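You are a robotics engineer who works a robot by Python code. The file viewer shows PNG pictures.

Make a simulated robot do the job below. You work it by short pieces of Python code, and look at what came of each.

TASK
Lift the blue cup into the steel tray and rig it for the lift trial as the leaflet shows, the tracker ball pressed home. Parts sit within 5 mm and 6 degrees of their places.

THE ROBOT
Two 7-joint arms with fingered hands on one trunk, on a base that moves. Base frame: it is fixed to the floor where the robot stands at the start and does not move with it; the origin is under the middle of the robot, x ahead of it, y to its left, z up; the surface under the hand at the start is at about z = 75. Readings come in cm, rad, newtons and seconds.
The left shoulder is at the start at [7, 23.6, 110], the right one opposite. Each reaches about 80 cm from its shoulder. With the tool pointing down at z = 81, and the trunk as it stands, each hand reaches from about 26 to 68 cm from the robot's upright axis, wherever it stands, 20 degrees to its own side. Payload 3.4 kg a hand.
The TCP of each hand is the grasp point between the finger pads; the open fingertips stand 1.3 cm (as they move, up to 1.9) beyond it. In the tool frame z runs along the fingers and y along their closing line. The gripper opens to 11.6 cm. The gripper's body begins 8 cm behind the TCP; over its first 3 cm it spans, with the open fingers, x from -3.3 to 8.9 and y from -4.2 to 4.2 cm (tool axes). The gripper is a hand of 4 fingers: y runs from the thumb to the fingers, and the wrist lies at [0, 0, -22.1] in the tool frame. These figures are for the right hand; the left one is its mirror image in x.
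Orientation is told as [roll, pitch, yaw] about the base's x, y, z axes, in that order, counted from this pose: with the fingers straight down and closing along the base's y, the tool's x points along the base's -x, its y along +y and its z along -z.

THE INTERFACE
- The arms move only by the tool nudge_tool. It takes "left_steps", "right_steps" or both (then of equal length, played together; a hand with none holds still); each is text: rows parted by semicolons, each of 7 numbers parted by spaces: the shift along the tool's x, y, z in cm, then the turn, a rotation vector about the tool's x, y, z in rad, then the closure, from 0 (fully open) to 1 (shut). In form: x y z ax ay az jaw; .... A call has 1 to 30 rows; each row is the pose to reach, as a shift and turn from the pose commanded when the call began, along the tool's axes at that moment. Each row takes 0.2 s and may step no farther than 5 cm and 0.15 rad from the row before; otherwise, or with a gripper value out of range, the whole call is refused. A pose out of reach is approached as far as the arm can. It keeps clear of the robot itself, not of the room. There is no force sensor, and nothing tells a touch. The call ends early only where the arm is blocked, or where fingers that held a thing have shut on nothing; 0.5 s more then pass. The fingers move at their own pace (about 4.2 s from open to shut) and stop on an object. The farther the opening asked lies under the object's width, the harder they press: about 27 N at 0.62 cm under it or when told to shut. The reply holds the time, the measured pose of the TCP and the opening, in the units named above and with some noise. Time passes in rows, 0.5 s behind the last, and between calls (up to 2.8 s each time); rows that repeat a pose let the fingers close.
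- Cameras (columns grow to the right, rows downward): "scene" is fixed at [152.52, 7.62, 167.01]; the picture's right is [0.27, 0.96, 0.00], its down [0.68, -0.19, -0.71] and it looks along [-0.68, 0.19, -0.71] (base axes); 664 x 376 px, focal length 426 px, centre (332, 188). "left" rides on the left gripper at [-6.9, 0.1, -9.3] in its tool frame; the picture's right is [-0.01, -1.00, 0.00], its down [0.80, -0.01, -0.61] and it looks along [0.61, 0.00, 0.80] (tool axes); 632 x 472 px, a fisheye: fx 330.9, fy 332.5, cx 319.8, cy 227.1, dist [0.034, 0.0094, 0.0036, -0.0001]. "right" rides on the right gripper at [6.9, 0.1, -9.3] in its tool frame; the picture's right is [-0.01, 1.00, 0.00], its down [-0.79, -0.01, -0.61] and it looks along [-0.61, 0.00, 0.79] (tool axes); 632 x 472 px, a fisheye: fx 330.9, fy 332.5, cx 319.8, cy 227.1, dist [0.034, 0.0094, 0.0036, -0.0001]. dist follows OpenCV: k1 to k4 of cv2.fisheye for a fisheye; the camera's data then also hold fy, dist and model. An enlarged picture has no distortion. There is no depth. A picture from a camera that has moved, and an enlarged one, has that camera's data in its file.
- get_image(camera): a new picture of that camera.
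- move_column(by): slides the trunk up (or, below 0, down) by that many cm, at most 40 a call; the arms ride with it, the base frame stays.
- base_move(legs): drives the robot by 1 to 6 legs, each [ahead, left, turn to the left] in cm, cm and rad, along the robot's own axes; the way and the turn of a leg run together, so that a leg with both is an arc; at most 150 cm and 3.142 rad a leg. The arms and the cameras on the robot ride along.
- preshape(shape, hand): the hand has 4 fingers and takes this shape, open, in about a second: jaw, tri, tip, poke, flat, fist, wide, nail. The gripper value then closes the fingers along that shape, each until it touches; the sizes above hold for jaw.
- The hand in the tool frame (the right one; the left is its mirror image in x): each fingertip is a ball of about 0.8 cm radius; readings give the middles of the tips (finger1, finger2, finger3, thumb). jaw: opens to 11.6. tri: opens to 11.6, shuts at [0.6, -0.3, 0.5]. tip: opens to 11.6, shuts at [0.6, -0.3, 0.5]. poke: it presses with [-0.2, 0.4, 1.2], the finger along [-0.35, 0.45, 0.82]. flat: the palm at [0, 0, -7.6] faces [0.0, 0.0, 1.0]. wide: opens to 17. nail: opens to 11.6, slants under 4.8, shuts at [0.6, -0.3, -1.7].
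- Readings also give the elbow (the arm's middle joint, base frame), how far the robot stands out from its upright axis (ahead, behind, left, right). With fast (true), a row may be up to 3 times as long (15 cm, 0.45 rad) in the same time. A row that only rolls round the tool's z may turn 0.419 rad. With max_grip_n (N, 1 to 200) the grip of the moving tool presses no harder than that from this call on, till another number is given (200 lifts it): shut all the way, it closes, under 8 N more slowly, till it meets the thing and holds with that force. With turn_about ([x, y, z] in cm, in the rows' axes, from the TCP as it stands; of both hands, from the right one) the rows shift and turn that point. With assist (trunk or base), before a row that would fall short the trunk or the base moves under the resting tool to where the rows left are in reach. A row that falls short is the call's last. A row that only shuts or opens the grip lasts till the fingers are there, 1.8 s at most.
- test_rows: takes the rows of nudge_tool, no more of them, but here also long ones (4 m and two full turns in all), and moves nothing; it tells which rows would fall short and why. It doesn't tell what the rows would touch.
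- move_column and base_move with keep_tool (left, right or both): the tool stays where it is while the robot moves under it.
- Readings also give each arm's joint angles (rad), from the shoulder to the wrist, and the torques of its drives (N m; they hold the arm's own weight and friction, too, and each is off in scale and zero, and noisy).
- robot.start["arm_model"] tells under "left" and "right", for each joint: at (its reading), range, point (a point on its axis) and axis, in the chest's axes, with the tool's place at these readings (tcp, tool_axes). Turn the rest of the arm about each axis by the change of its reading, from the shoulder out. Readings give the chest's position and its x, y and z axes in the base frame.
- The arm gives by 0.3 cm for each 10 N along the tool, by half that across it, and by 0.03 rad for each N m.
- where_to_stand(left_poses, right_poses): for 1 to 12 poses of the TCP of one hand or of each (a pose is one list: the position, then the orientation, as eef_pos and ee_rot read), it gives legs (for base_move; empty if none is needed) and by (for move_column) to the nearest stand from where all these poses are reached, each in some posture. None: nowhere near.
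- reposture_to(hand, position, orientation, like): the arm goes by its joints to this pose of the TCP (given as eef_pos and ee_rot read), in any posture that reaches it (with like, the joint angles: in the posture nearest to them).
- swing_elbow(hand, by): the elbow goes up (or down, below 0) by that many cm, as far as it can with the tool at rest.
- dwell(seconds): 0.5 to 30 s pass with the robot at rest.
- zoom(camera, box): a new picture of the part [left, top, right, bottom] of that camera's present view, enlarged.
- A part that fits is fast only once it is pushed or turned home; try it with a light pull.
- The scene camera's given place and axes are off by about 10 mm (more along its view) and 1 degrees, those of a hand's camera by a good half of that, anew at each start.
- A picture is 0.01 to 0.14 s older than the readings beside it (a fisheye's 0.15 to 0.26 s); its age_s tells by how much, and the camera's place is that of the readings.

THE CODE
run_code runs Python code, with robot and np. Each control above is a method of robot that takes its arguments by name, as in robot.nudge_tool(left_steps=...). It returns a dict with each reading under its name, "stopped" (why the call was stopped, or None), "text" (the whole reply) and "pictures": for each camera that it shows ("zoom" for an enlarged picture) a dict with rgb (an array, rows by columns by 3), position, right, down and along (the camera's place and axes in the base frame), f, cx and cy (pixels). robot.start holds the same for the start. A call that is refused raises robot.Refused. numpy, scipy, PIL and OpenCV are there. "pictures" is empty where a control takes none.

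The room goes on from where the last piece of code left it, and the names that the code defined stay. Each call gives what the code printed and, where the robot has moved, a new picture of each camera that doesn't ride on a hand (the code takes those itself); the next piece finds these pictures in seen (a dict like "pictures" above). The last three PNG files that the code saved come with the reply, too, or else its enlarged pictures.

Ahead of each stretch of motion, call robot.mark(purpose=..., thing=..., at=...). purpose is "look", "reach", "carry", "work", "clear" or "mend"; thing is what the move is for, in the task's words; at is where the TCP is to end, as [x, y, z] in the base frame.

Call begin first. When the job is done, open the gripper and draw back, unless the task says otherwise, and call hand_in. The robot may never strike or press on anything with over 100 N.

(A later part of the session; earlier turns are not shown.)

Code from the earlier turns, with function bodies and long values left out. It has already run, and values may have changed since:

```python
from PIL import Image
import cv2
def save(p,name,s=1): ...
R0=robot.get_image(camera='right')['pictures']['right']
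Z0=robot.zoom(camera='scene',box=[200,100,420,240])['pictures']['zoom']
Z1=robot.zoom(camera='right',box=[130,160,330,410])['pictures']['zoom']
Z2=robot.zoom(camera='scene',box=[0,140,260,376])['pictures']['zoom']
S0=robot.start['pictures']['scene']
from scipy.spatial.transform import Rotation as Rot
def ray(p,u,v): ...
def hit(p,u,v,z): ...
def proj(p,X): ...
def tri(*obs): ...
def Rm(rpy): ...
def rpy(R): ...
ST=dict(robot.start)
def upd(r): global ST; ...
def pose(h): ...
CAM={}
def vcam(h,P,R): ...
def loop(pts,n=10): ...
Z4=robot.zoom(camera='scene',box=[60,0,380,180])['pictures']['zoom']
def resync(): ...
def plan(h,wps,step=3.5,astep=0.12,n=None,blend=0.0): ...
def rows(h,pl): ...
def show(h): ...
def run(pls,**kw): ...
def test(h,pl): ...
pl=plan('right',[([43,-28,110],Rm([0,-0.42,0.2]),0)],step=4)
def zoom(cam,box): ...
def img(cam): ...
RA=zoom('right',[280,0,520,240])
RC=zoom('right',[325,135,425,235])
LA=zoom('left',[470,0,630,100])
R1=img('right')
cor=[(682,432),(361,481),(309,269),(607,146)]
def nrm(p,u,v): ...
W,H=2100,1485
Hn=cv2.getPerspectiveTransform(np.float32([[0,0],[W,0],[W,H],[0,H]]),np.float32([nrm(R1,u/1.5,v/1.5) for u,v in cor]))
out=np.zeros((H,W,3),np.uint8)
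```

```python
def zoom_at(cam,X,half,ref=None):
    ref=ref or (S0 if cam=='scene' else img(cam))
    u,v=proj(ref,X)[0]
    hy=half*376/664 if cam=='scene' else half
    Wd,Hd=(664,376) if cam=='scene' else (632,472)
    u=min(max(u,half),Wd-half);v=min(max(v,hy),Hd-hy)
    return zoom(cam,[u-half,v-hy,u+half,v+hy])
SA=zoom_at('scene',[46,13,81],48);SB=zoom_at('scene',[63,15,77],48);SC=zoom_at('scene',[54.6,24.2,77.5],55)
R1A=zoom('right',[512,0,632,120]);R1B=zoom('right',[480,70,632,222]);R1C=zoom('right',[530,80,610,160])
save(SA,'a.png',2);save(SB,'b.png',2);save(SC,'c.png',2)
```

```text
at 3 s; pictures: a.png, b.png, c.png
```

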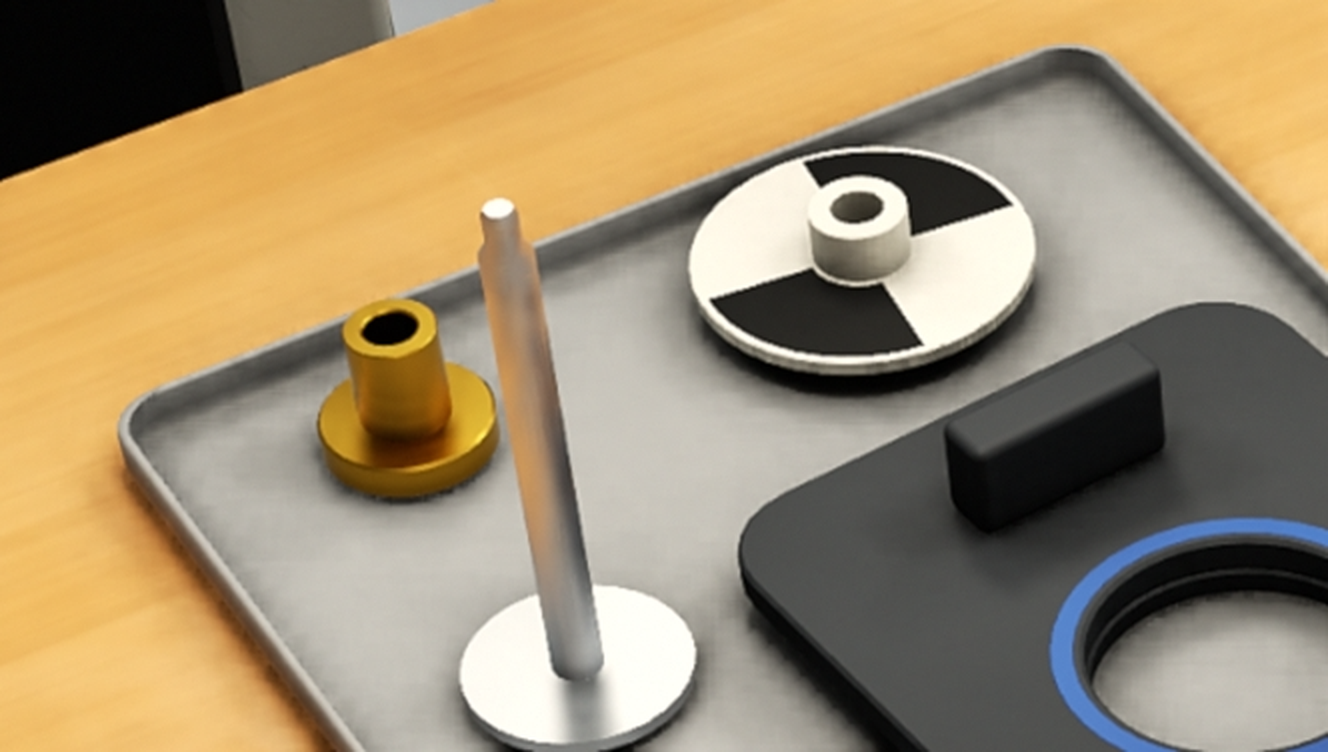

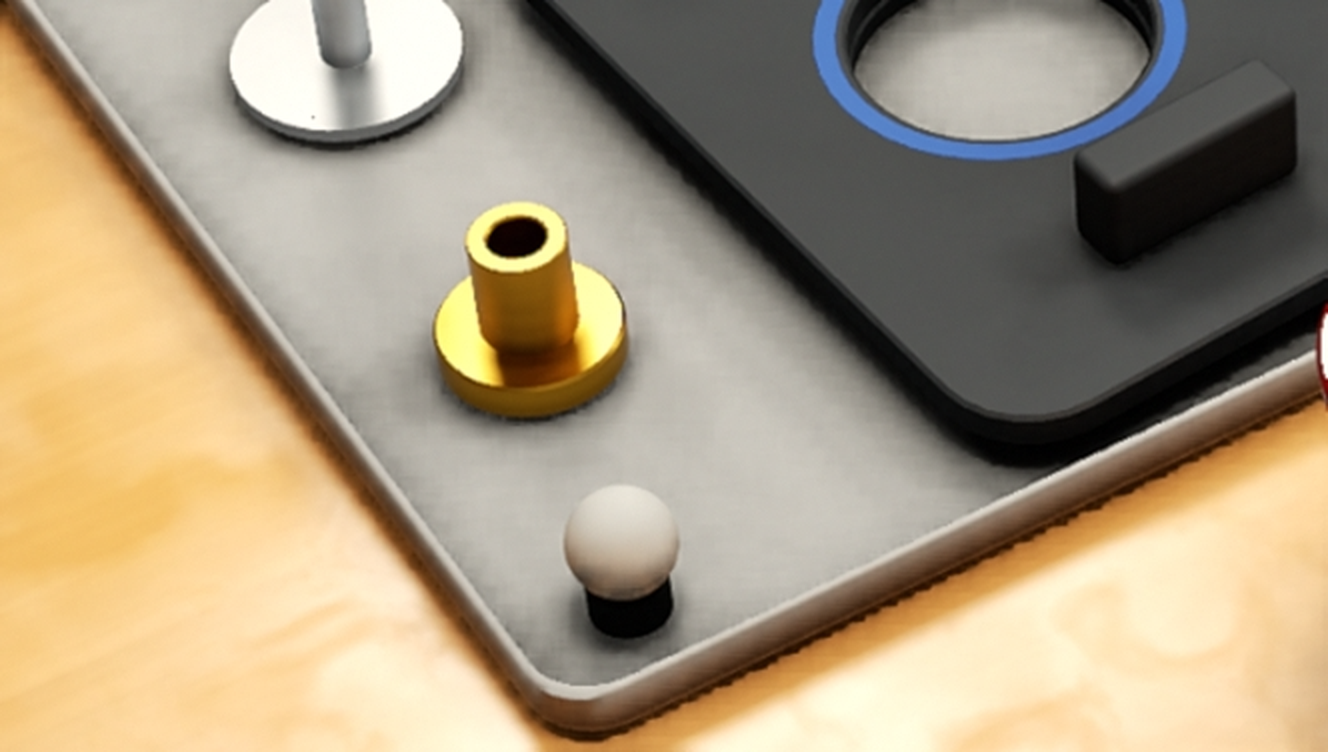

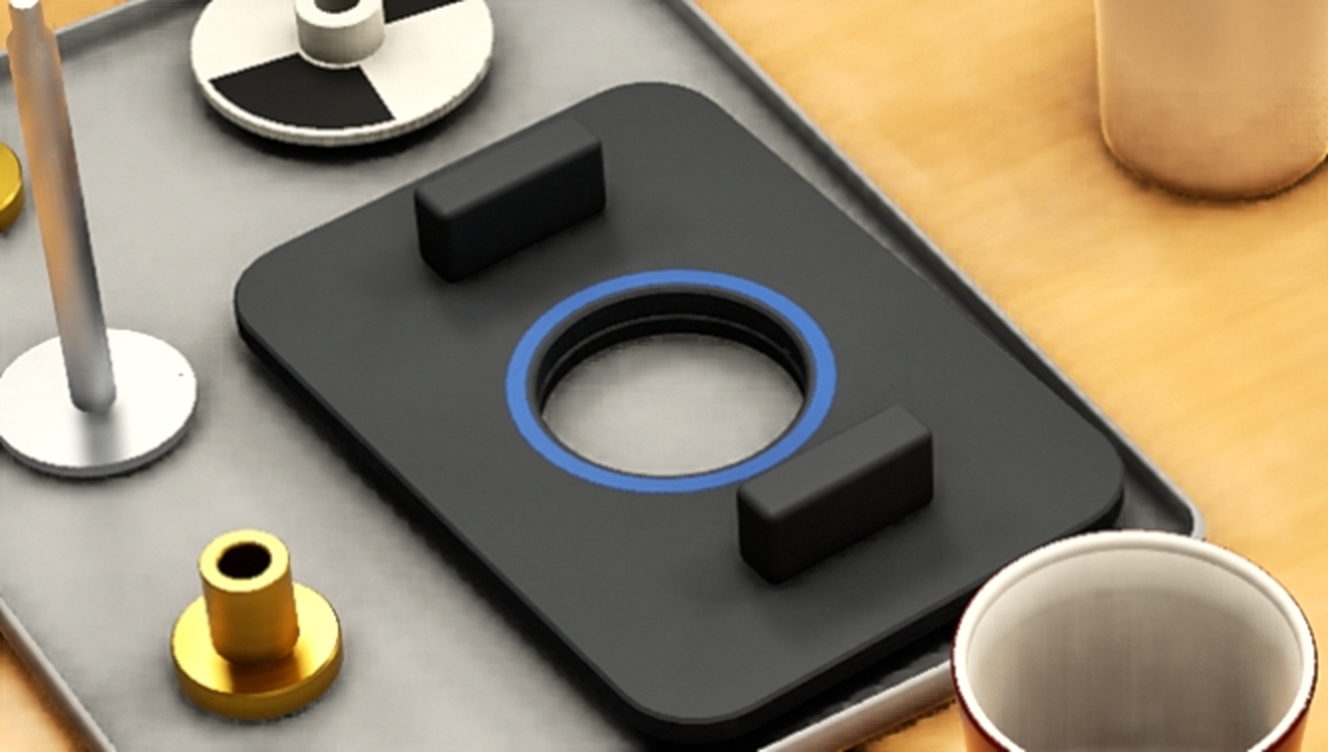

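```python
SD=zoom_at('scene',[75,63.5,78],70);SE=zoom_at('scene',[72.5,44.5,80.5],48)
save(SD,'d.png',2);save(SE,'e.png',2)
Image.fromarray(np.hstack([R1A['rgb'],R1B['rgb'],R1C['rgb']])).save('f.png')
for p in (SA,SB,SC,SD,SE): print(p['f'],p['cx'],p['cy'])
```

```text
2950.0 850.8 464.7
2915.8 728.5 157.2
2574.6 537.2 314.8
2022.9 -194.5 195.1
2950.0 0.0 194.9
at 3 s; pictures: d.png, e.png, f.png
```

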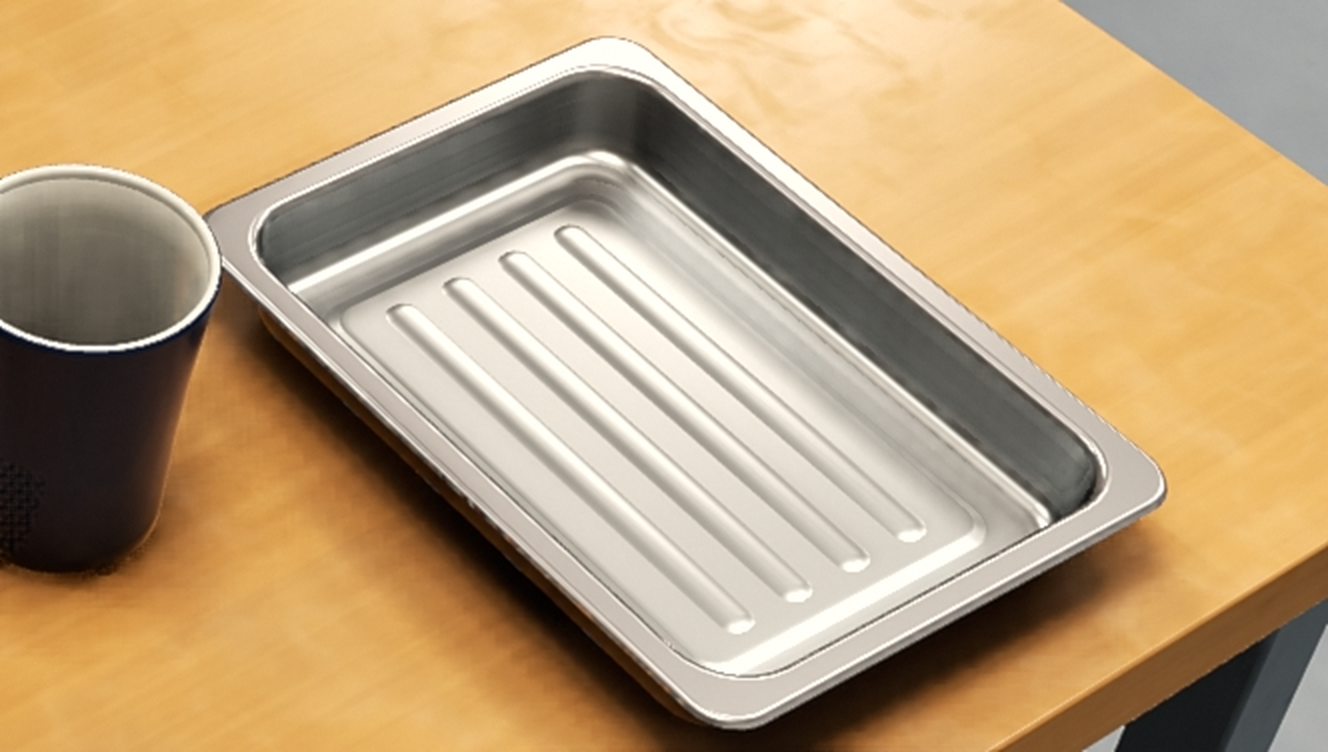

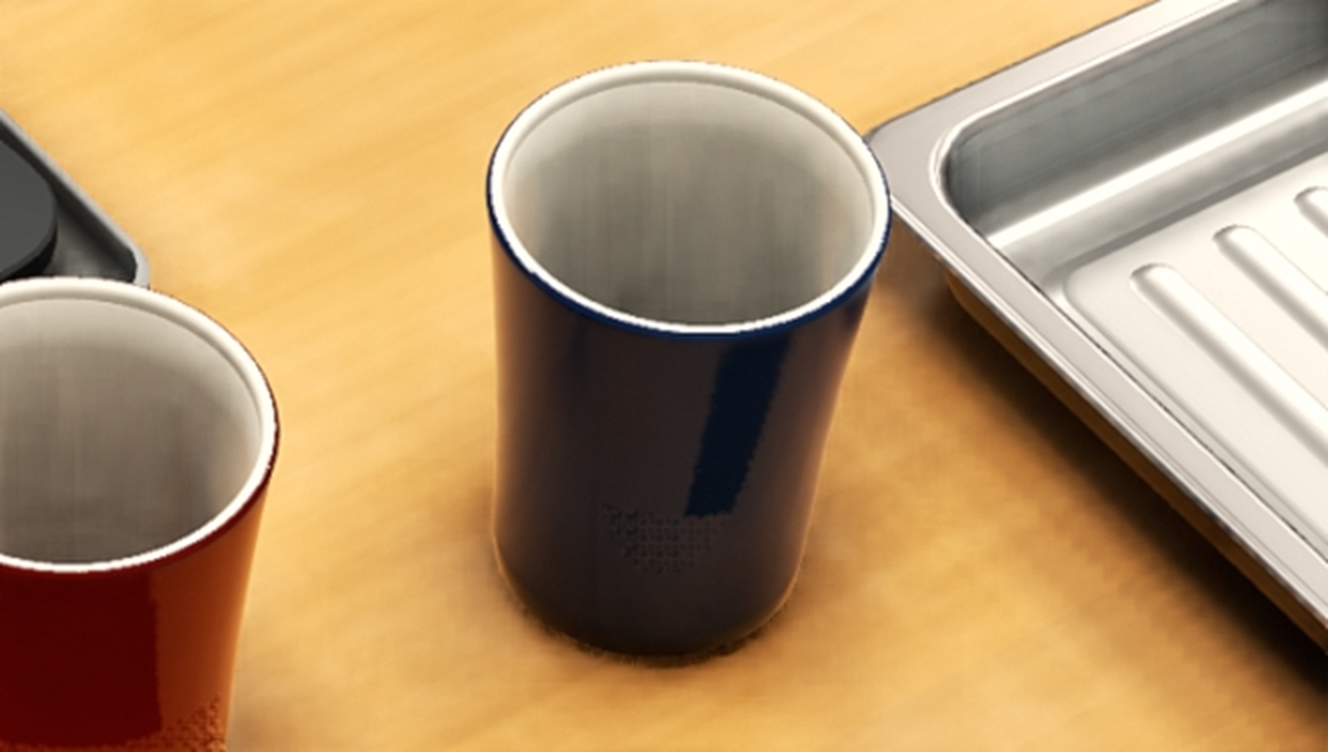

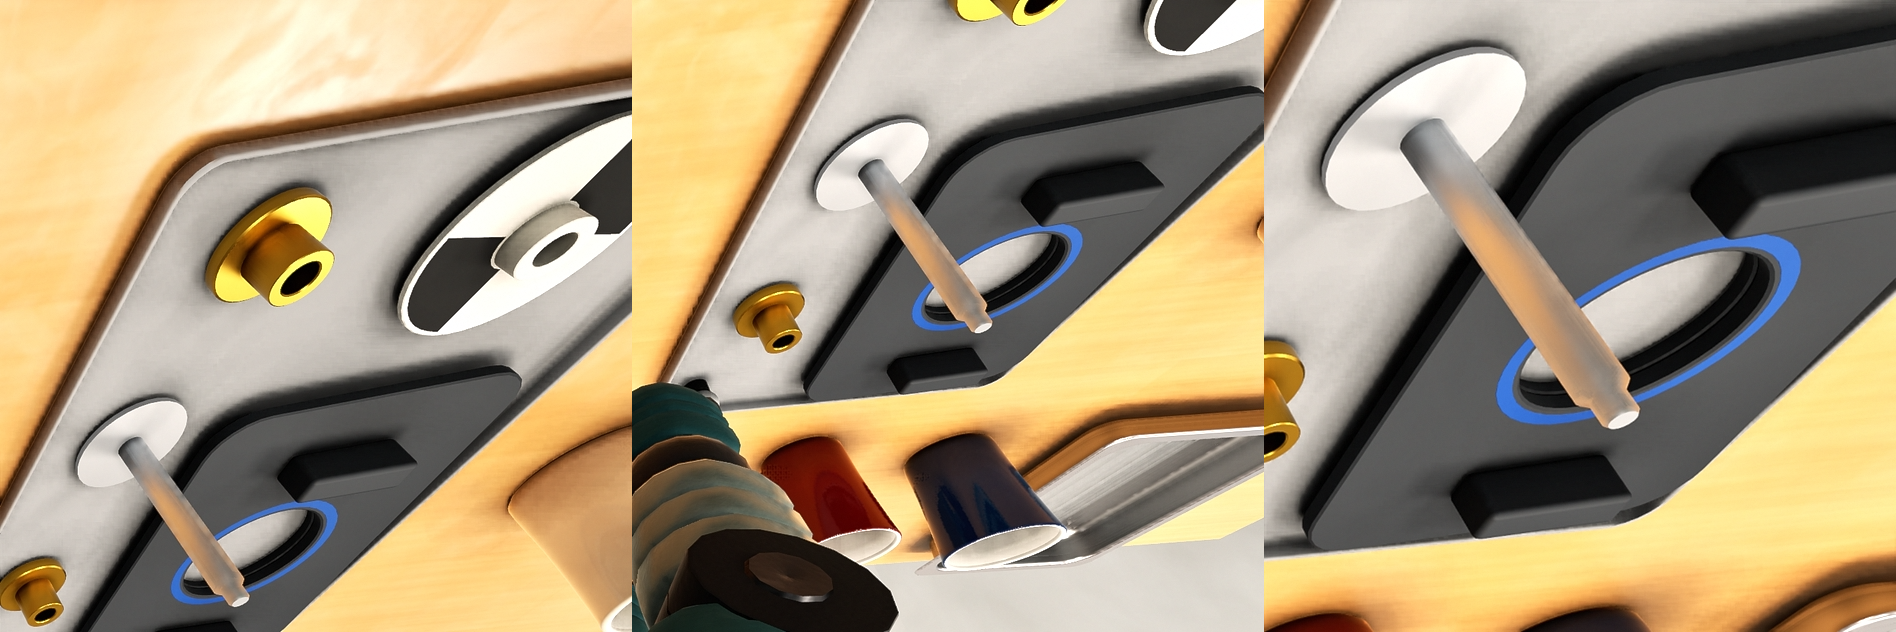

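```python
from scipy.optimize import least_squares
CAL={c:np.zeros(6) for c in ('scene','left','right')}
def fix(p,cam,x=None,extra=None):
    x=CAL[cam] if x is None else x
    if extra is not None: x=x+extra
    Rc=np.stack([p['right'],p['down'],p['along']],1);U,_,Vt=np.linalg.svd(Rc);Rc=U@Vt
    q=dict(p);q['position']=np.array(p['position'])+Rc@x[:3]
    Rn=Rc@Rot.from_rotvec(x[3:]).as_matrix();q['right'],q['down'],q['along']=Rn.T
    return q
OBS=[]
def ob(name,cam,view,p,u,v,s=1,sig=1.0): OBS.append((name,cam,view,{k:w for k,w in p.items() if k!='rgb'},u/s,v/s,sig))
ob('rod','scene','S',SA,498,208,2);ob('rod','right','R0',RA,313,581,1.5);ob('rod','right','R1',R1C,359,420)
ob('bA','scene','S',SA,390,327,2);ob('bA','right','R0',RA,209,187,1.5);ob('bA','left','L0',LA,684,394,1.5);ob('bA','right','R1',R1A,301,278)
ob('bB','scene','S',SB,517,236,2);ob('bB','right','R0',RC,469,350,1.5);ob('bB','right','R1',R1B,152,341)
ob('disc','scene','S',SA,857,207,2);ob('disc','right','R0',RA,573,69,1.5);ob('disc','left','L0',LA,243,506,1.5);ob('disc','right','R1',R1A,555,249)
ob('ball','scene','S',SB,621,541,2);ob('ball','right','R0',RC,454,740,1.5)
for n,s_,r_,l_ in (('d-y',(712,299),(436,106),(347,479)),('d+x',(922,343),(554,217),(252,352)),('d+y',(1012,205),(685,38),(96,535)),('d-x',(804,163),None,(192,637))):
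    ob(n,'scene','S',SA,*s_,2);ob(n,'left','L0',LA,*l_,1.5)
    if r_: ob(n,'right','R0',RA,*r_,1.5)
ob('stand','right','R0',Z1,768,296,1.5);ob('stand','scene','S',Z2,559,241,1.5)
ob('leaf','right','R0',Z1,661,748,1.5,2);ob('leaf','scene','S',Z2,486,54,1.5,1.5)
ob('blue','scene','S',SE,689,197,2,2);ob('blue','right','R1',R1B,371,547,1,1.5)
ob('white','scene','S',Z0,425.5,57,1,1.5);ob('white','right','R0',R0,915,156,1.5,1.5)
FIXED={}
def BA(verbose=True):
    names=sorted({o[0] for o in OBS});views=sorted({o[2] for o in OBS if o[1]!='scene'});cams=['scene','left','right']
    X0=[FIXED[n][0] if n in FIXED else tri(*[(fix(o[3],o[1]),o[4],o[5]) for o in OBS if o[0]==n])[0] for n in names]
    x0=np.r_[np.concatenate([CAL[c] for c in cams]),np.zeros(6*len(views)),np.ravel(X0)]
    pri=np.r_[[0.8,0.8,1.5,.012,.012,.012],[.4,.4,.6,.008,.008,.008]*2,[.06,.06,.06,.0015,.0015,.0015]*len(views)];k=len(pri)
    def f(x):
        r=[x[:k]/pri];X=x[k:].reshape(-1,3)
        for n,c,v,p,u,w,sg in OBS:
            ci=cams.index(c);e=None if c=='scene' else x[18+6*views.index(v):24+6*views.index(v)]
            r.append((proj(fix(p,c,x[6*ci:6*ci+6],e),X[names.index(n)])[0]-[u,w])/sg)
        for n,(P,s) in FIXED.items():
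            if n in names: r.append((X[names.index(n)]-P)/s)
        return np.concatenate(r)
    s=least_squares(f,x0,loss='soft_l1',f_scale=2,x_scale=np.r_[pri,np.ones(len(x0)-k)])
    for i,c in enumerate(cams): CAL[c]=s.x[6*i:6*i+6]
    sd=np.sqrt(np.diag(np.linalg.inv(s.jac.T@s.jac)))
    PT=dict(zip(names,s.x[k:].reshape(-1,3)))
    if verbose:
        for i,c in enumerate(cams): print(c,CAL[c][:3],np.degrees(CAL[c][3:]),'sd',sd[6*i:6*i+3],np.degrees(sd[6*i+3:6*i+6]))
        for n,d in zip(names,sd[k:].reshape(-1,3)): print(n,PT[n],'sd',d)
        rr=s.fun[k:k+2*len(OBS)].reshape(-1,2);print('rms',rr.std(),[(o[0],o[2],e.round(1)) for o,e in zip(OBS,rr) if np.abs(e).max()>1.5])
    return PT
PT=BA()
FL=zoom('left',[60,110,220,270]);FL2=zoom('left',[410,110,570,270])
Image.fromarray(np.hstack([FL['rgb'],FL2['rgb']])).save('f.png')
SH=zoom_at('scene',np.array(ST['left_eef_pos'])+[0,0,4],48);save(SH,'g.png',2)
```

```text
scene [ 0.79  0.15 -0.44] [-0.38  0.25  0.02] sd [0.63 0.6  0.72] [0.27 0.26 0.25]
left [0.32 0.02 0.23] [0.1  0.01 0.19] sd [0.35 0.32 0.41] [0.4  0.34 0.31]
right [ 0.21  0.25 -0.  ] [-0.04  0.34  0.61] sd [0.33 0.31 0.34] [0.3  0.24 0.23]
bA [41.58  8.3  78.53] sd [0.32 0.34 0.34]
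bB [61.23 13.55 78.56] sd [0.3  0.32 0.34]
ball [69.35 14.24 77.13] sd [0.3  0.33 0.36]
blue [73.67 45.64 85.01] sd [0.34 0.38 0.41]
d+x [42.68 20.54 76.18] sd [0.32 0.34 0.35]
d+y [37.96 23.67 76.1 ] sd [0.33 0.34 0.37]
d-x [34.91 18.99 76.12] sd [0.33 0.34 0.37]
d-y [39.58 15.89 76.18] sd [0.32 0.34 0.36]
disc [38.76 19.77 77.48] sd [0.32 0.34 0.35]
leaf [ 74.51  -0.02 101.17] sd [0.37 0.33 0.37]
rod [50.98 11.   88.68] sd [0.29 0.31 0.32]
stand [77.66  2.44 74.84] sd [0.34 0.35 0.41]
white [47.22 42.94 84.88] sd [0.36 0.39 0.41]
rms 0.34446804364404604 []
at 3 s; pictures: f.png, g.png
```

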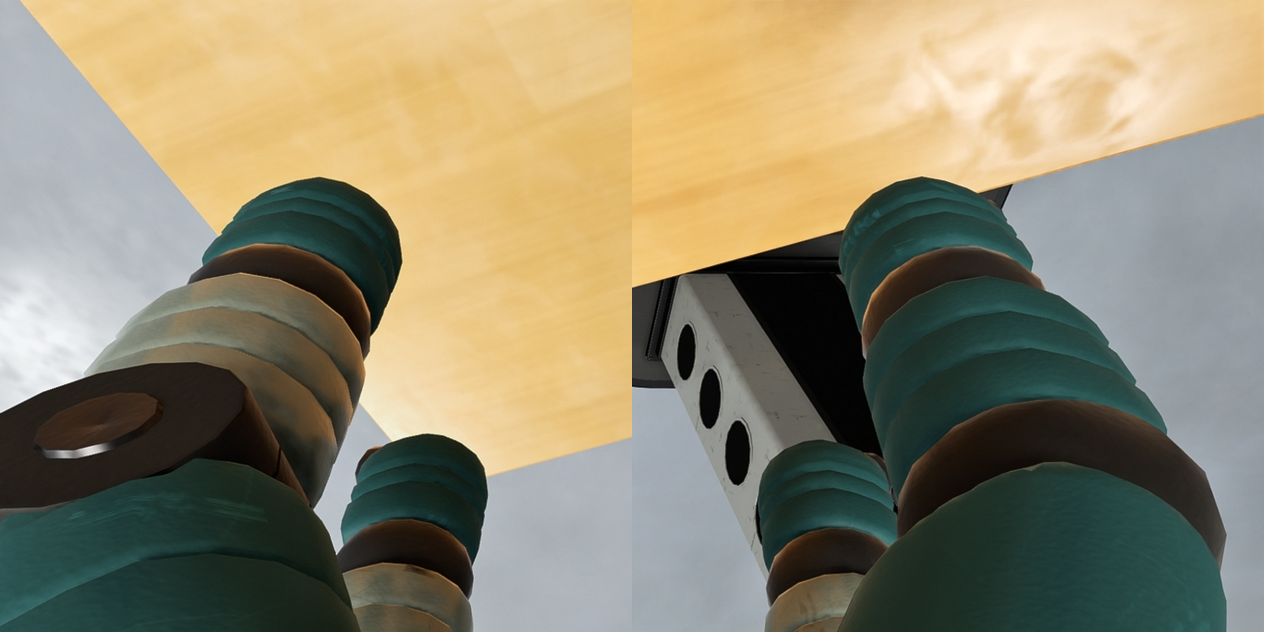

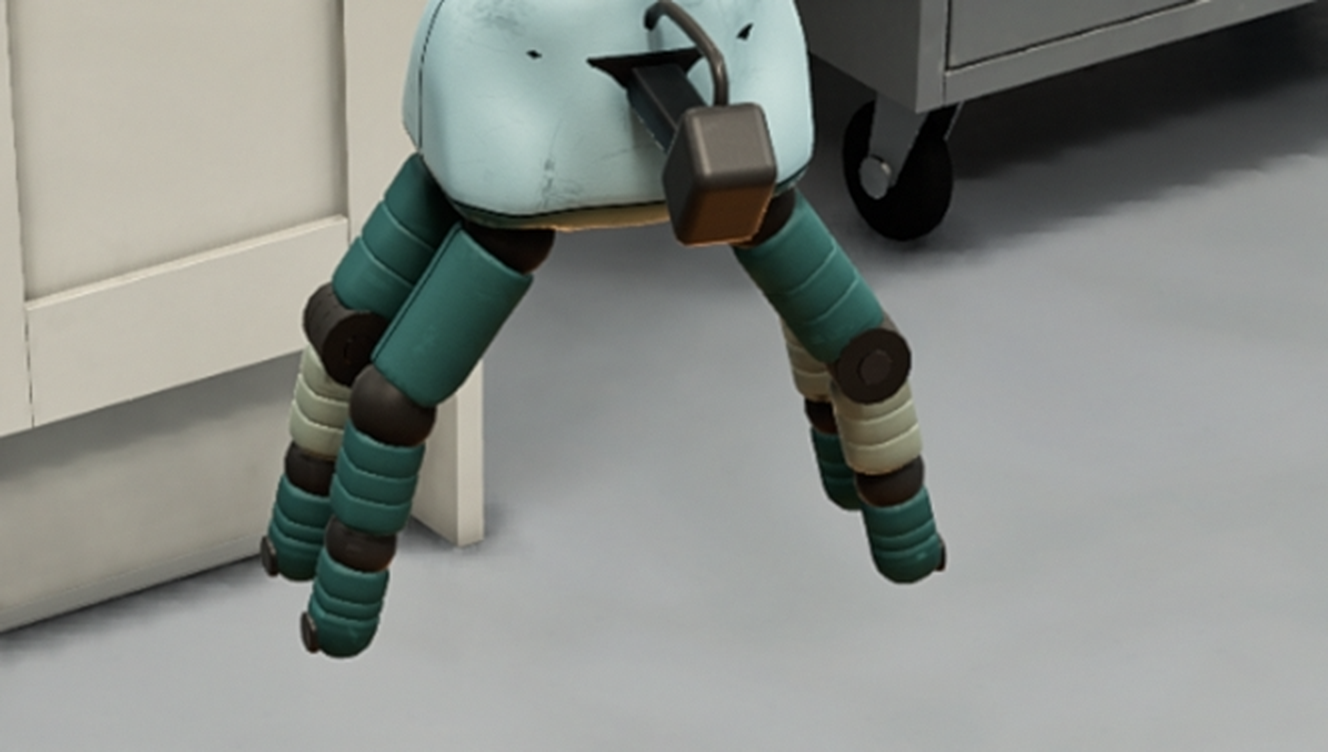

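```python
def tri2d(*obs):
    A=np.zeros((2,2));b=np.zeros(2)
    for p,u,v in obs:
        o,d=ray(p,u,v);d=d[:2]/np.linalg.norm(d[:2]);M=np.eye(2)-np.outer(d,d);A+=M;b+=M@o[:2]
    return np.linalg.solve(A,b)
print('col front-left',tri2d((fix(FL2,'left'),99,275),(fix(Z4,'scene'),553/1.5,385/1.5)),tri2d((fix(FL2,'left'),180,440),(fix(Z4,'scene'),521/1.5,205/1.5)))
Sf=fix(S0,'scene')
for n,(u,v) in dict(t1=(379,73),t2=(541,187),t3=(0,210),t4=(250,376)).items(): print(n,hit(Sf,u,v,74.8))
print(hit(fix(FL2,'left'),0,287,74.8),hit(fix(FL2,'left'),632,114,74.8),hit(fix(FL,'left'),632,437,74.8))
for yaw in (0,1.57,-1.57):
    r=robot.where_to_stand(left_poses=[[76.3,64.5,83,0,0,yaw],[76.3,64.5,98,0,0,yaw],[69.3,14.2,78,0,0,yaw],[41.6,8.3,78,0,0,yaw],[38.8,19.8,78,0,0,yaw]]);print(r['text'] if r else r)
r=robot.where_to_stand(left_poses=[[76.3,64.5,83,0,0,0],[76.3,64.5,98,0,0,0]]);print(r['text'] if r else r)
Z6=zoom('scene',[100,0,300,140]);save(Z6,'a.png',2)
Z7=zoom('left',[400,200,632,432]);save(Z7,'b.png',1.3)
```

```text
col front-left [ 0.79 10.22] [-1.48 10.53]
t1 [ 6.25 70.66 74.8 ]
t2 [82.39 95.13 74.8 ]
t3 [ 48.06 -61.25  74.8 ]
t4 [114.63   1.42  74.8 ]
[18.39 30.43 74.8 ] [26.56  5.19 74.8 ] [ 9.42 58.16 74.8 ]
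legs: [[15.0, 22.5, 0.0], [0.0, 0.0, -0.262]]
by: 0.0
legs: [[15.0, 22.5, 0.0], [0.0, 0.0, -0.262]]
by: 0.0
legs: [[15.0, 22.5, 0.0], [0.0, 0.0, -0.262]]
by: 0.0
legs: [[15.0, 30.0, 0.0], [0.0, 0.0, -0.262]]
by: 0.0
at 3 s; pictures: scene, a.png, b.png
```

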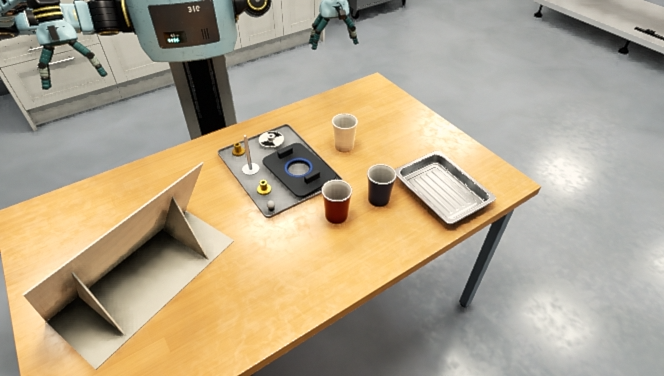

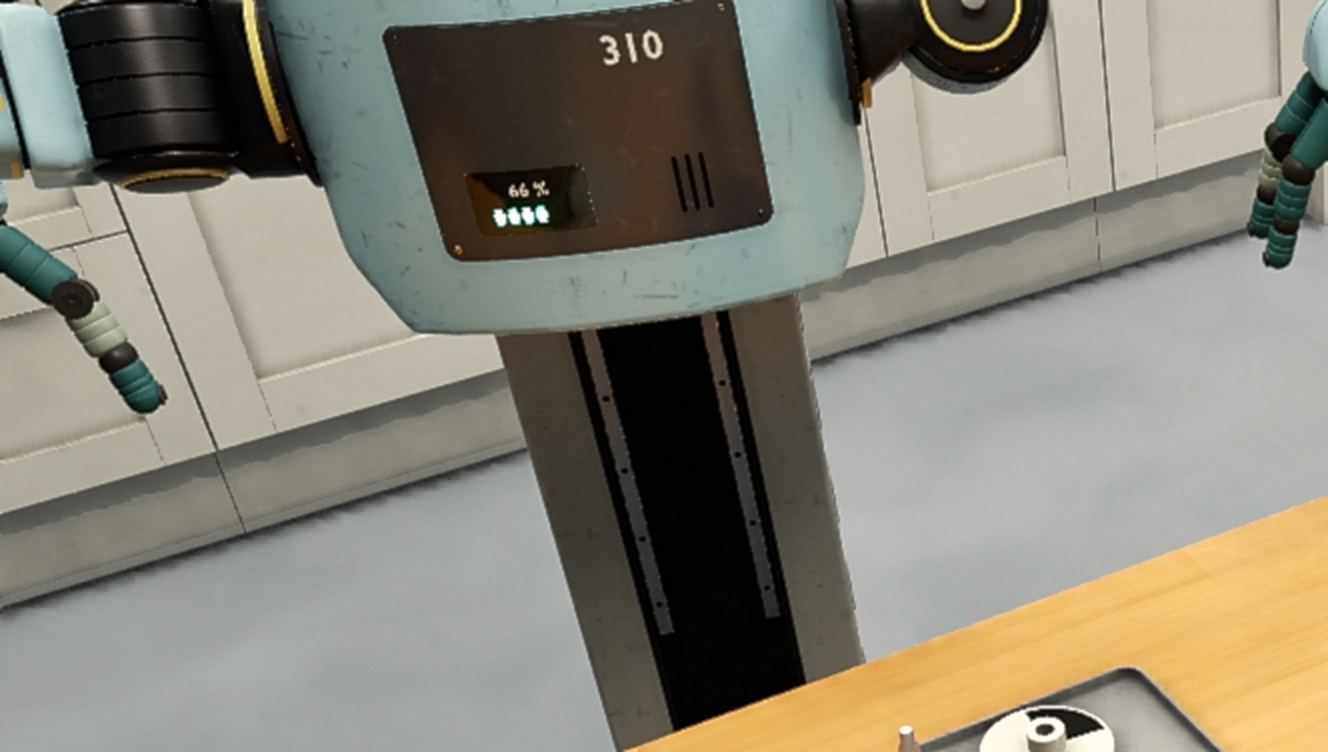

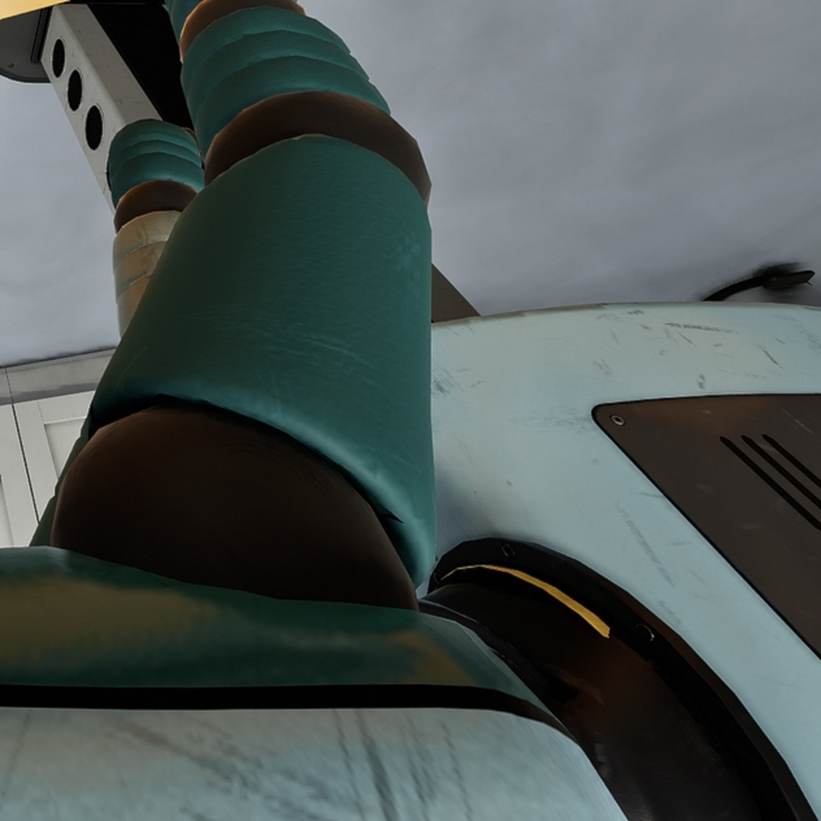

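```python
print('col front-right',tri2d((fix(Z7,'left'),480/1.3,315/1.3),(fix(Z6,'scene'),497/2,338/2)),tri2d((fix(Z7,'left'),433/1.3,263/1.3),(fix(Z6,'scene'),613/2,750/2)))
print('black left',tri2d((fix(FL2,'left'),99,275),(fix(Z6,'scene'),805/2,682/2)))
print('col front-left',tri2d((fix(FL2,'left'),48,278),(fix(Z6,'scene'),863/2,660/2)))
print('screw',tri((fix(Z7,'left'),617/1.3,420/1.3),(fix(Z6,'scene'),762/2,212/2)))
print('chest corner',tri((fix(Z7,'left'),440/1.3,320/1.3),(fix(Z6,'scene'),843/2,275/2)))
AM=robot.start['arm_model']
def fk(h,q,full=False):
    m=AM[h];R=np.eye(3);t=np.zeros(3);pts=[];axs=[]
    for i in range(7):
        a=np.array(m['axis'][i]);a/=np.linalg.norm(a);p=np.array(m['point'][i])
        pts.append(R@p+t);axs.append(R@a)
        Ri=Rot.from_rotvec(a*(q[i]-m['at'][i])).as_matrix()
        t=t+R@(p-Ri@p);R=R@Ri
    P=R@np.array(m['tcp'])+t;T=R@np.array(m['tool_axes']).T
    return (P,T,np.array(pts),np.array(axs)) if full else (P,T)
def ik(h,P,R,base,q0,zc=110):
    Rb=Rot.from_euler('z',base[2]).as_matrix();Pl=Rb.T@(np.array(P)-[base[0]+.2,base[1],zc]);Rl=Rb.T@R
    rg=np.array(AM[h]['range']);q=np.array(q0,float)
    for it in range(150):
        p,T,pts,axs=fk(h,q,True)
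        e=np.r_[(Pl-p)/30,Rot.from_matrix(Rl@T.T).as_rotvec()]
        if np.linalg.norm(e)<1e-3: break
        J=np.vstack([np.cross(axs,p-pts).T/30,axs.T])
        dq=J.T@np.linalg.solve(J@J.T+0.003*np.eye(6),e);dq*=min(1,0.2/np.abs(dq).max())
        q=np.clip(q+dq,rg[:,0]+.02,rg[:,1]-.02)
    return q,round(float(np.linalg.norm(e)),3),Rb@pts[3]+[base[0],base[1],zc]
q0=np.array(ST['left_joint angles'])
for q4 in (0.03,0.2,0.3,0.4,0.6,0.8,1.0):
    q=q0.copy();q[3]=q4;_,_,pts,_=fk('left',q,True);print(q4,np.linalg.norm(pts[5]-pts[1]))
```

```text
col front-right [ -5.97 -10.68] [ -6.2  -11.15]
black left [-5.09  5.16]
col front-left [-5.83 10.1 ]
screw (array([ 11.86,   8.99, 100.16]), [0.07, 0.07])
chest corner (array([12.16, 13.27, 95.35]), [0.18, 0.18])
0.03 57.78764091904344
0.2 57.99244826451388
0.3 57.91780388301563
0.4 57.698780018532084
0.6 56.83016378787201
0.8 55.395351598539044
1.0 53.40881073162484
at 3 s; pictures: none, as the robot has not moved
```

```python
def rect(p,c,z,ang=0,half=(14,10),s=40,grid=1,gamma=1):
    """top view; picture right = direction ang, picture up = ang+90deg"""
    e1=np.array([np.cos(ang),np.sin(ang),0]);e2=np.array([-np.sin(ang),np.cos(ang),0])
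    W,H=int(2*half[0]*s),int(2*half[1]*s)
    a,b=np.meshgrid((np.arange(W)+.5)/s-half[0],half[1]-(np.arange(H)+.5)/s)
    X=np.array([c[0],c[1],z])+a[...,None]*e1+b[...,None]*e2
    uv=proj(p,X.reshape(-1,3)).reshape(H,W,2).astype(np.float32)-0.5
    o=cv2.remap(p['rgb'],uv[...,0],uv[...,1],cv2.INTER_CUBIC)
    if gamma!=1:o=(255*(o/255.)**gamma).astype(np.uint8)
    if grid:
        for i in np.arange(-int(half[0]),half[0],grid):
            for j in np.arange(-int(half[1]),half[1],grid):
                cv2.circle(o,(int((i+half[0])*s),int((half[1]-j)*s)),2 if (i==0 or j==0) else 1,(255,0,0) if (i%5==0 and j%5==0) else (0,255,0),-1)
    return o
def S(a,n): Image.fromarray(a).save(n)
print(tri((fix(SC,'scene'),671/2,380/2),(fix(RA,'right'),603/1.5,578/1.5),(fix(R1C,'right'),385,330)))
for n,a,b in (('r1 a',(416,190),(522,437)),('r1 b',(443,218),(533,474)),('r1 c',(602,141),(673,415)),('r1 d',(570,115),(668,378)),('r2',(739,487),(580,754)),('r2b',(772,520),(588,781))):
    print(n,tri((fix(SC,'scene'),a[0]/2,a[1]/2),(fix(RA,'right'),b[0]/1.5,b[1]/1.5)))
S(rect(fix(SC,'scene'),[55.6,25.3],76.6,0.25,gamma=.6),'a.png');S(rect(fix(SC,'scene'),[55.6,25.3],79.0,0.25,gamma=.6),'b.png');S(rect(fix(SD,'scene'),[76.3,64.5],78.5,0.28,half=(15,11)),'c.png')
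```

```text
(array([55.38, 25.51, 76.48]), [0.08, 0.03, 0.07])
r1 a (array([49.2 , 20.06, 78.99]), [0.1, 0.1])
r1 b (array([50.49, 20.62, 79.03]), [0.01, 0.01])
r1 c (array([48.55, 25.28, 79.02]), [0.01, 0.01])
r1 d (array([47.32, 24.69, 79.08]), [0.02, 0.02])
r2 (array([62.49, 25.6 , 78.98]), [0.14, 0.14])
r2b (array([63.87, 26.19, 79.04]), [0.04, 0.04])
at 3 s; pictures: a.png, b.png, c.png
```

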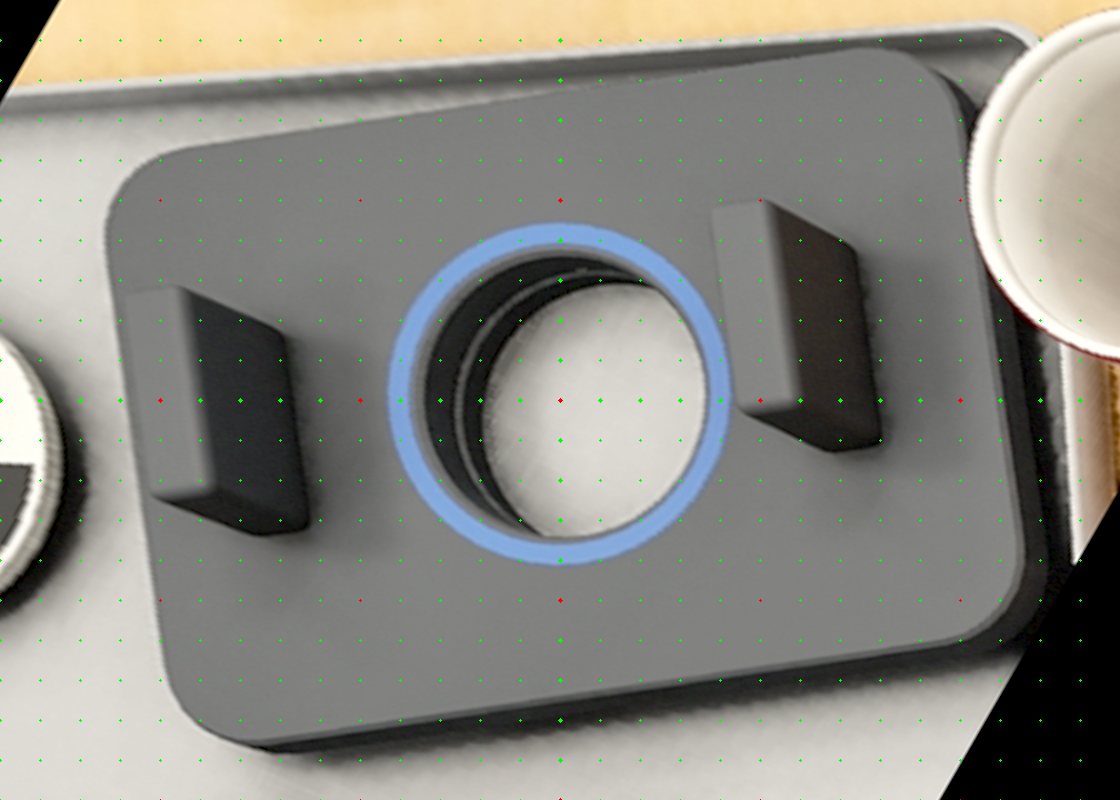

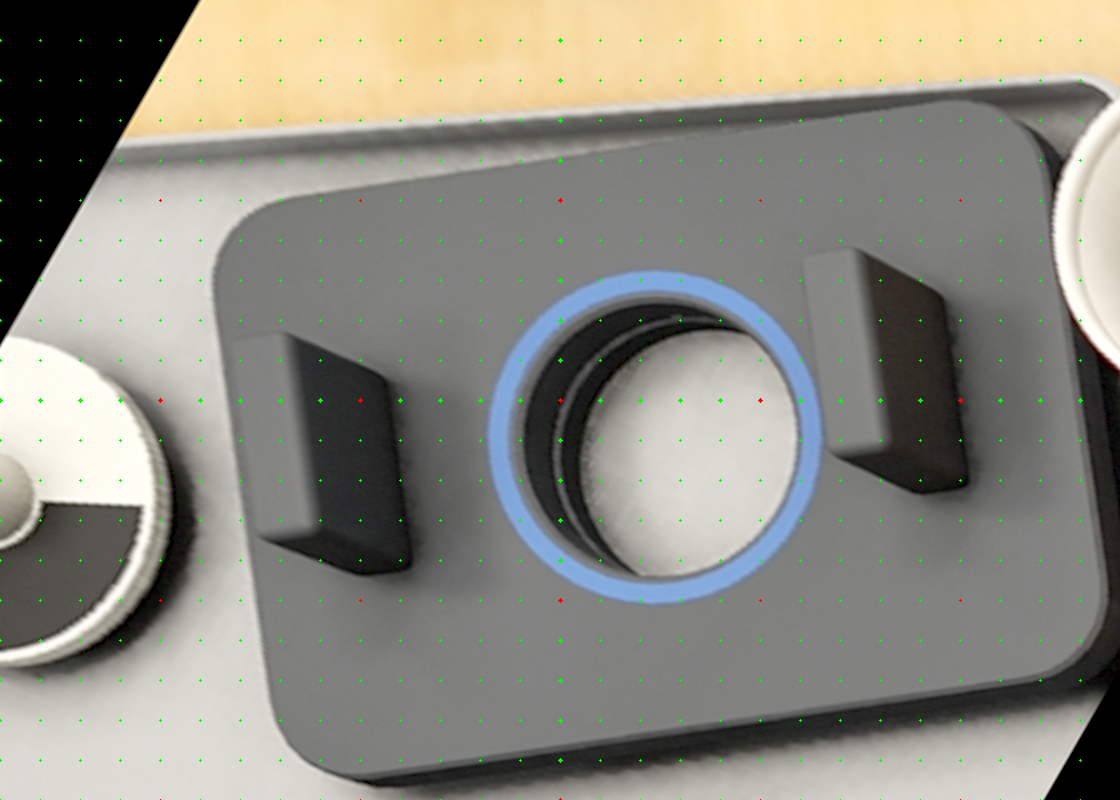

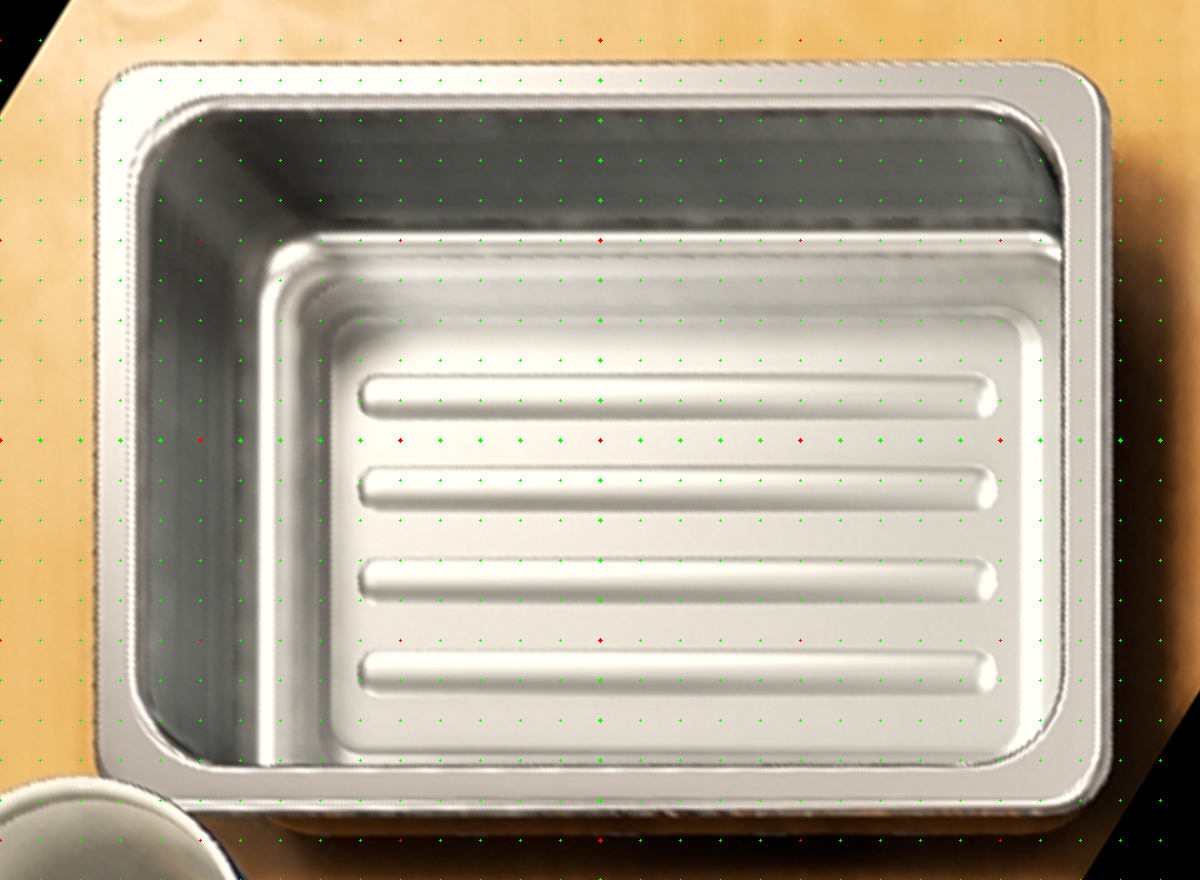

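```python
base=(14.5,27.8,-0.26);q=np.array(ST['left_joint angles'])
for n,P,y in (('above',[50,30,95],1.2),('rib',[48.8,22.7,78.3],1.97),('mid',[55,40,95],1.9),('tray',[69.4,62.6,79],1.85),('cup',[73.7,45.6,82],1.2),('cup2',[76.3,64.6,83],1.2),('mid',[60,40,100],.6),('rod',[51,11,87],0.0),('mid',[60,40,100],.6),('rod2',[76.3,64.6,100],0.9),('mid',[60,40,100],.6),('bA',[41.6,8.3,78],-0.2),('bB',[61.2,13.5,78],0),('disc',[38.8,19.8,77.6],0),('ball',[69.3,14.2,78],0)):
    q,e,el=ik('left',P,Rm([0,0,y]),base,q);print(n,q,e,el)
def edgepts(p,C,r,dirs,span=0.35):
    """edge points of a dark ball against a bright ground"""
    g=cv2.GaussianBlur(p['rgb'][...,0].astype(np.float32),(0,0),1.0);o=np.array(p['position']);d=(C-o)/np.linalg.norm(C-o);out=[]
    for w in dirs:
        w=w-d*(w@d);w/=np.linalg.norm(w);t=np.linspace(r-span,r+span,141);uv=proj(p,C+t[:,None]*w).astype(np.float32)
        v=cv2.remap(g,uv[None,:,0]-.5,uv[None,:,1]-.5,cv2.INTER_LINEAR)[0];k=np.argmax(np.gradient(v))
        if v[min(k+10,140)]-v[max(k-10,0)]>50: out.append(uv[k])
    return out
P,R=pose('left');tips=np.array([[-1.9,6.6,.5],[1.9,6.6,.5],[1.9,-6.6,.5],[-1.9,-6.6,.5]])
ims=[FL['rgb'].copy(),FL2['rgb'].copy()]
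for i,t in enumerate(tips):
    p=dict((FL,FL,FL2,FL2)[i]);p.update(CAM['left']);pf=fix(p,'left')
    d=t-pf['position'];d/=np.linalg.norm(d);a=np.array([0,0,1.])-d*d[2];a/=np.linalg.norm(a);b=np.cross(d,a)
    pts=edgepts(pf,t,.8,[a*np.cos(x)+b*np.sin(x) for x in np.linspace(-1.2,1.2,25)],0.6)
    for u in pts: cv2.circle(ims[i//2],tuple(int(x) for x in u),2,(255,0,0),-1)
    for u in proj(pf,[t+.8*(a*np.cos(x)+b*np.sin(x)) for x in np.linspace(0,6.28,50)]): cv2.circle(ims[i//2],tuple(int(x) for x in u),1,(255,255,255),-1)
S(np.hstack(ims),'a.png');print(CAM)
```

```text
above [-0.61  2.55  0.88  2.25 -0.95  1.13  1.12] 0.001 [ 45.12  57.85 128.68]
rib [-1.13  2.55  0.99  2.1  -1.54  1.01  2.3 ] 0.43 [ 52.11  55.86 118.89]
mid [-0.8   2.03  1.    2.26 -1.23  1.48  1.63] 0.0 [ 43.99  68.45 118.98]
tray [-1.09  1.83  0.71  1.55 -1.43  1.18  0.7 ] 0.001 [ 42.24  71.53 112.26]
cup [-1.13  2.35  0.71  1.46 -1.16  1.1   0.32] 0.001 [ 50.6   61.17 116.91]
cup2 [-1.13  2.1   0.66  1.13 -1.13  1.21 -0.2 ] 0.001 [ 47.2   66.87 114.58]
mid [-0.61  2.19  0.85  2.01 -1.06  1.48  0.13] 0.0 [ 43.78  65.9  123.52]
rod [-1.13  2.55  1.26  1.8  -1.3   1.23  0.24] 0.758 [ 51.91  55.62 119.6 ]
mid [-0.91  2.1   1.2   2.01 -1.19  1.63  0.2 ] 0.0 [ 45.63  66.82 119.17]
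rod2 [-1.02  2.07  1.1   1.04 -1.36  1.72 -0.49] 0.001 [ 46.15  67.23 117.04]
mid [-0.9   2.1   1.2   2.01 -1.19  1.63  0.2 ] 0.0 [ 45.61  66.82 119.23]
bA [-1.13  2.55  1.18  2.01 -1.54  1.05  0.45] 1.075 [ 51.98  55.67 119.38]
bB [-1.13  2.55  1.02  1.57 -1.3   1.03 -0.05] 0.867 [ 52.09  55.82 118.98]
disc [-1.13  2.55  1.09  2.29 -1.68  1.04  0.75] 0.694 [ 52.05  55.75 119.15]
ball [-1.13  2.55  0.98  1.32 -1.17  1.04 -0.32] 0.973 [ 52.11  55.87 118.86]
{'left': {'position': array([-6.8 ,  0.04, -9.16]), 'right': array([-0.01, -1.  ,  0.  ]), 'down': array([ 0.8 , -0.01, -0.61]), 'along': array([ 0.61, -0.  ,  0.8 ])}, 'right': {'position': array([ 6.9 ,  0.04, -9.12]), 'right': array([-0.01,  1.  , -0.  ]), 'down': array([-0.79, -0.01, -0.61]), 'along': array([-0.61, -0.01,  0.79])}}
at 3 s; pictures: a.png
```

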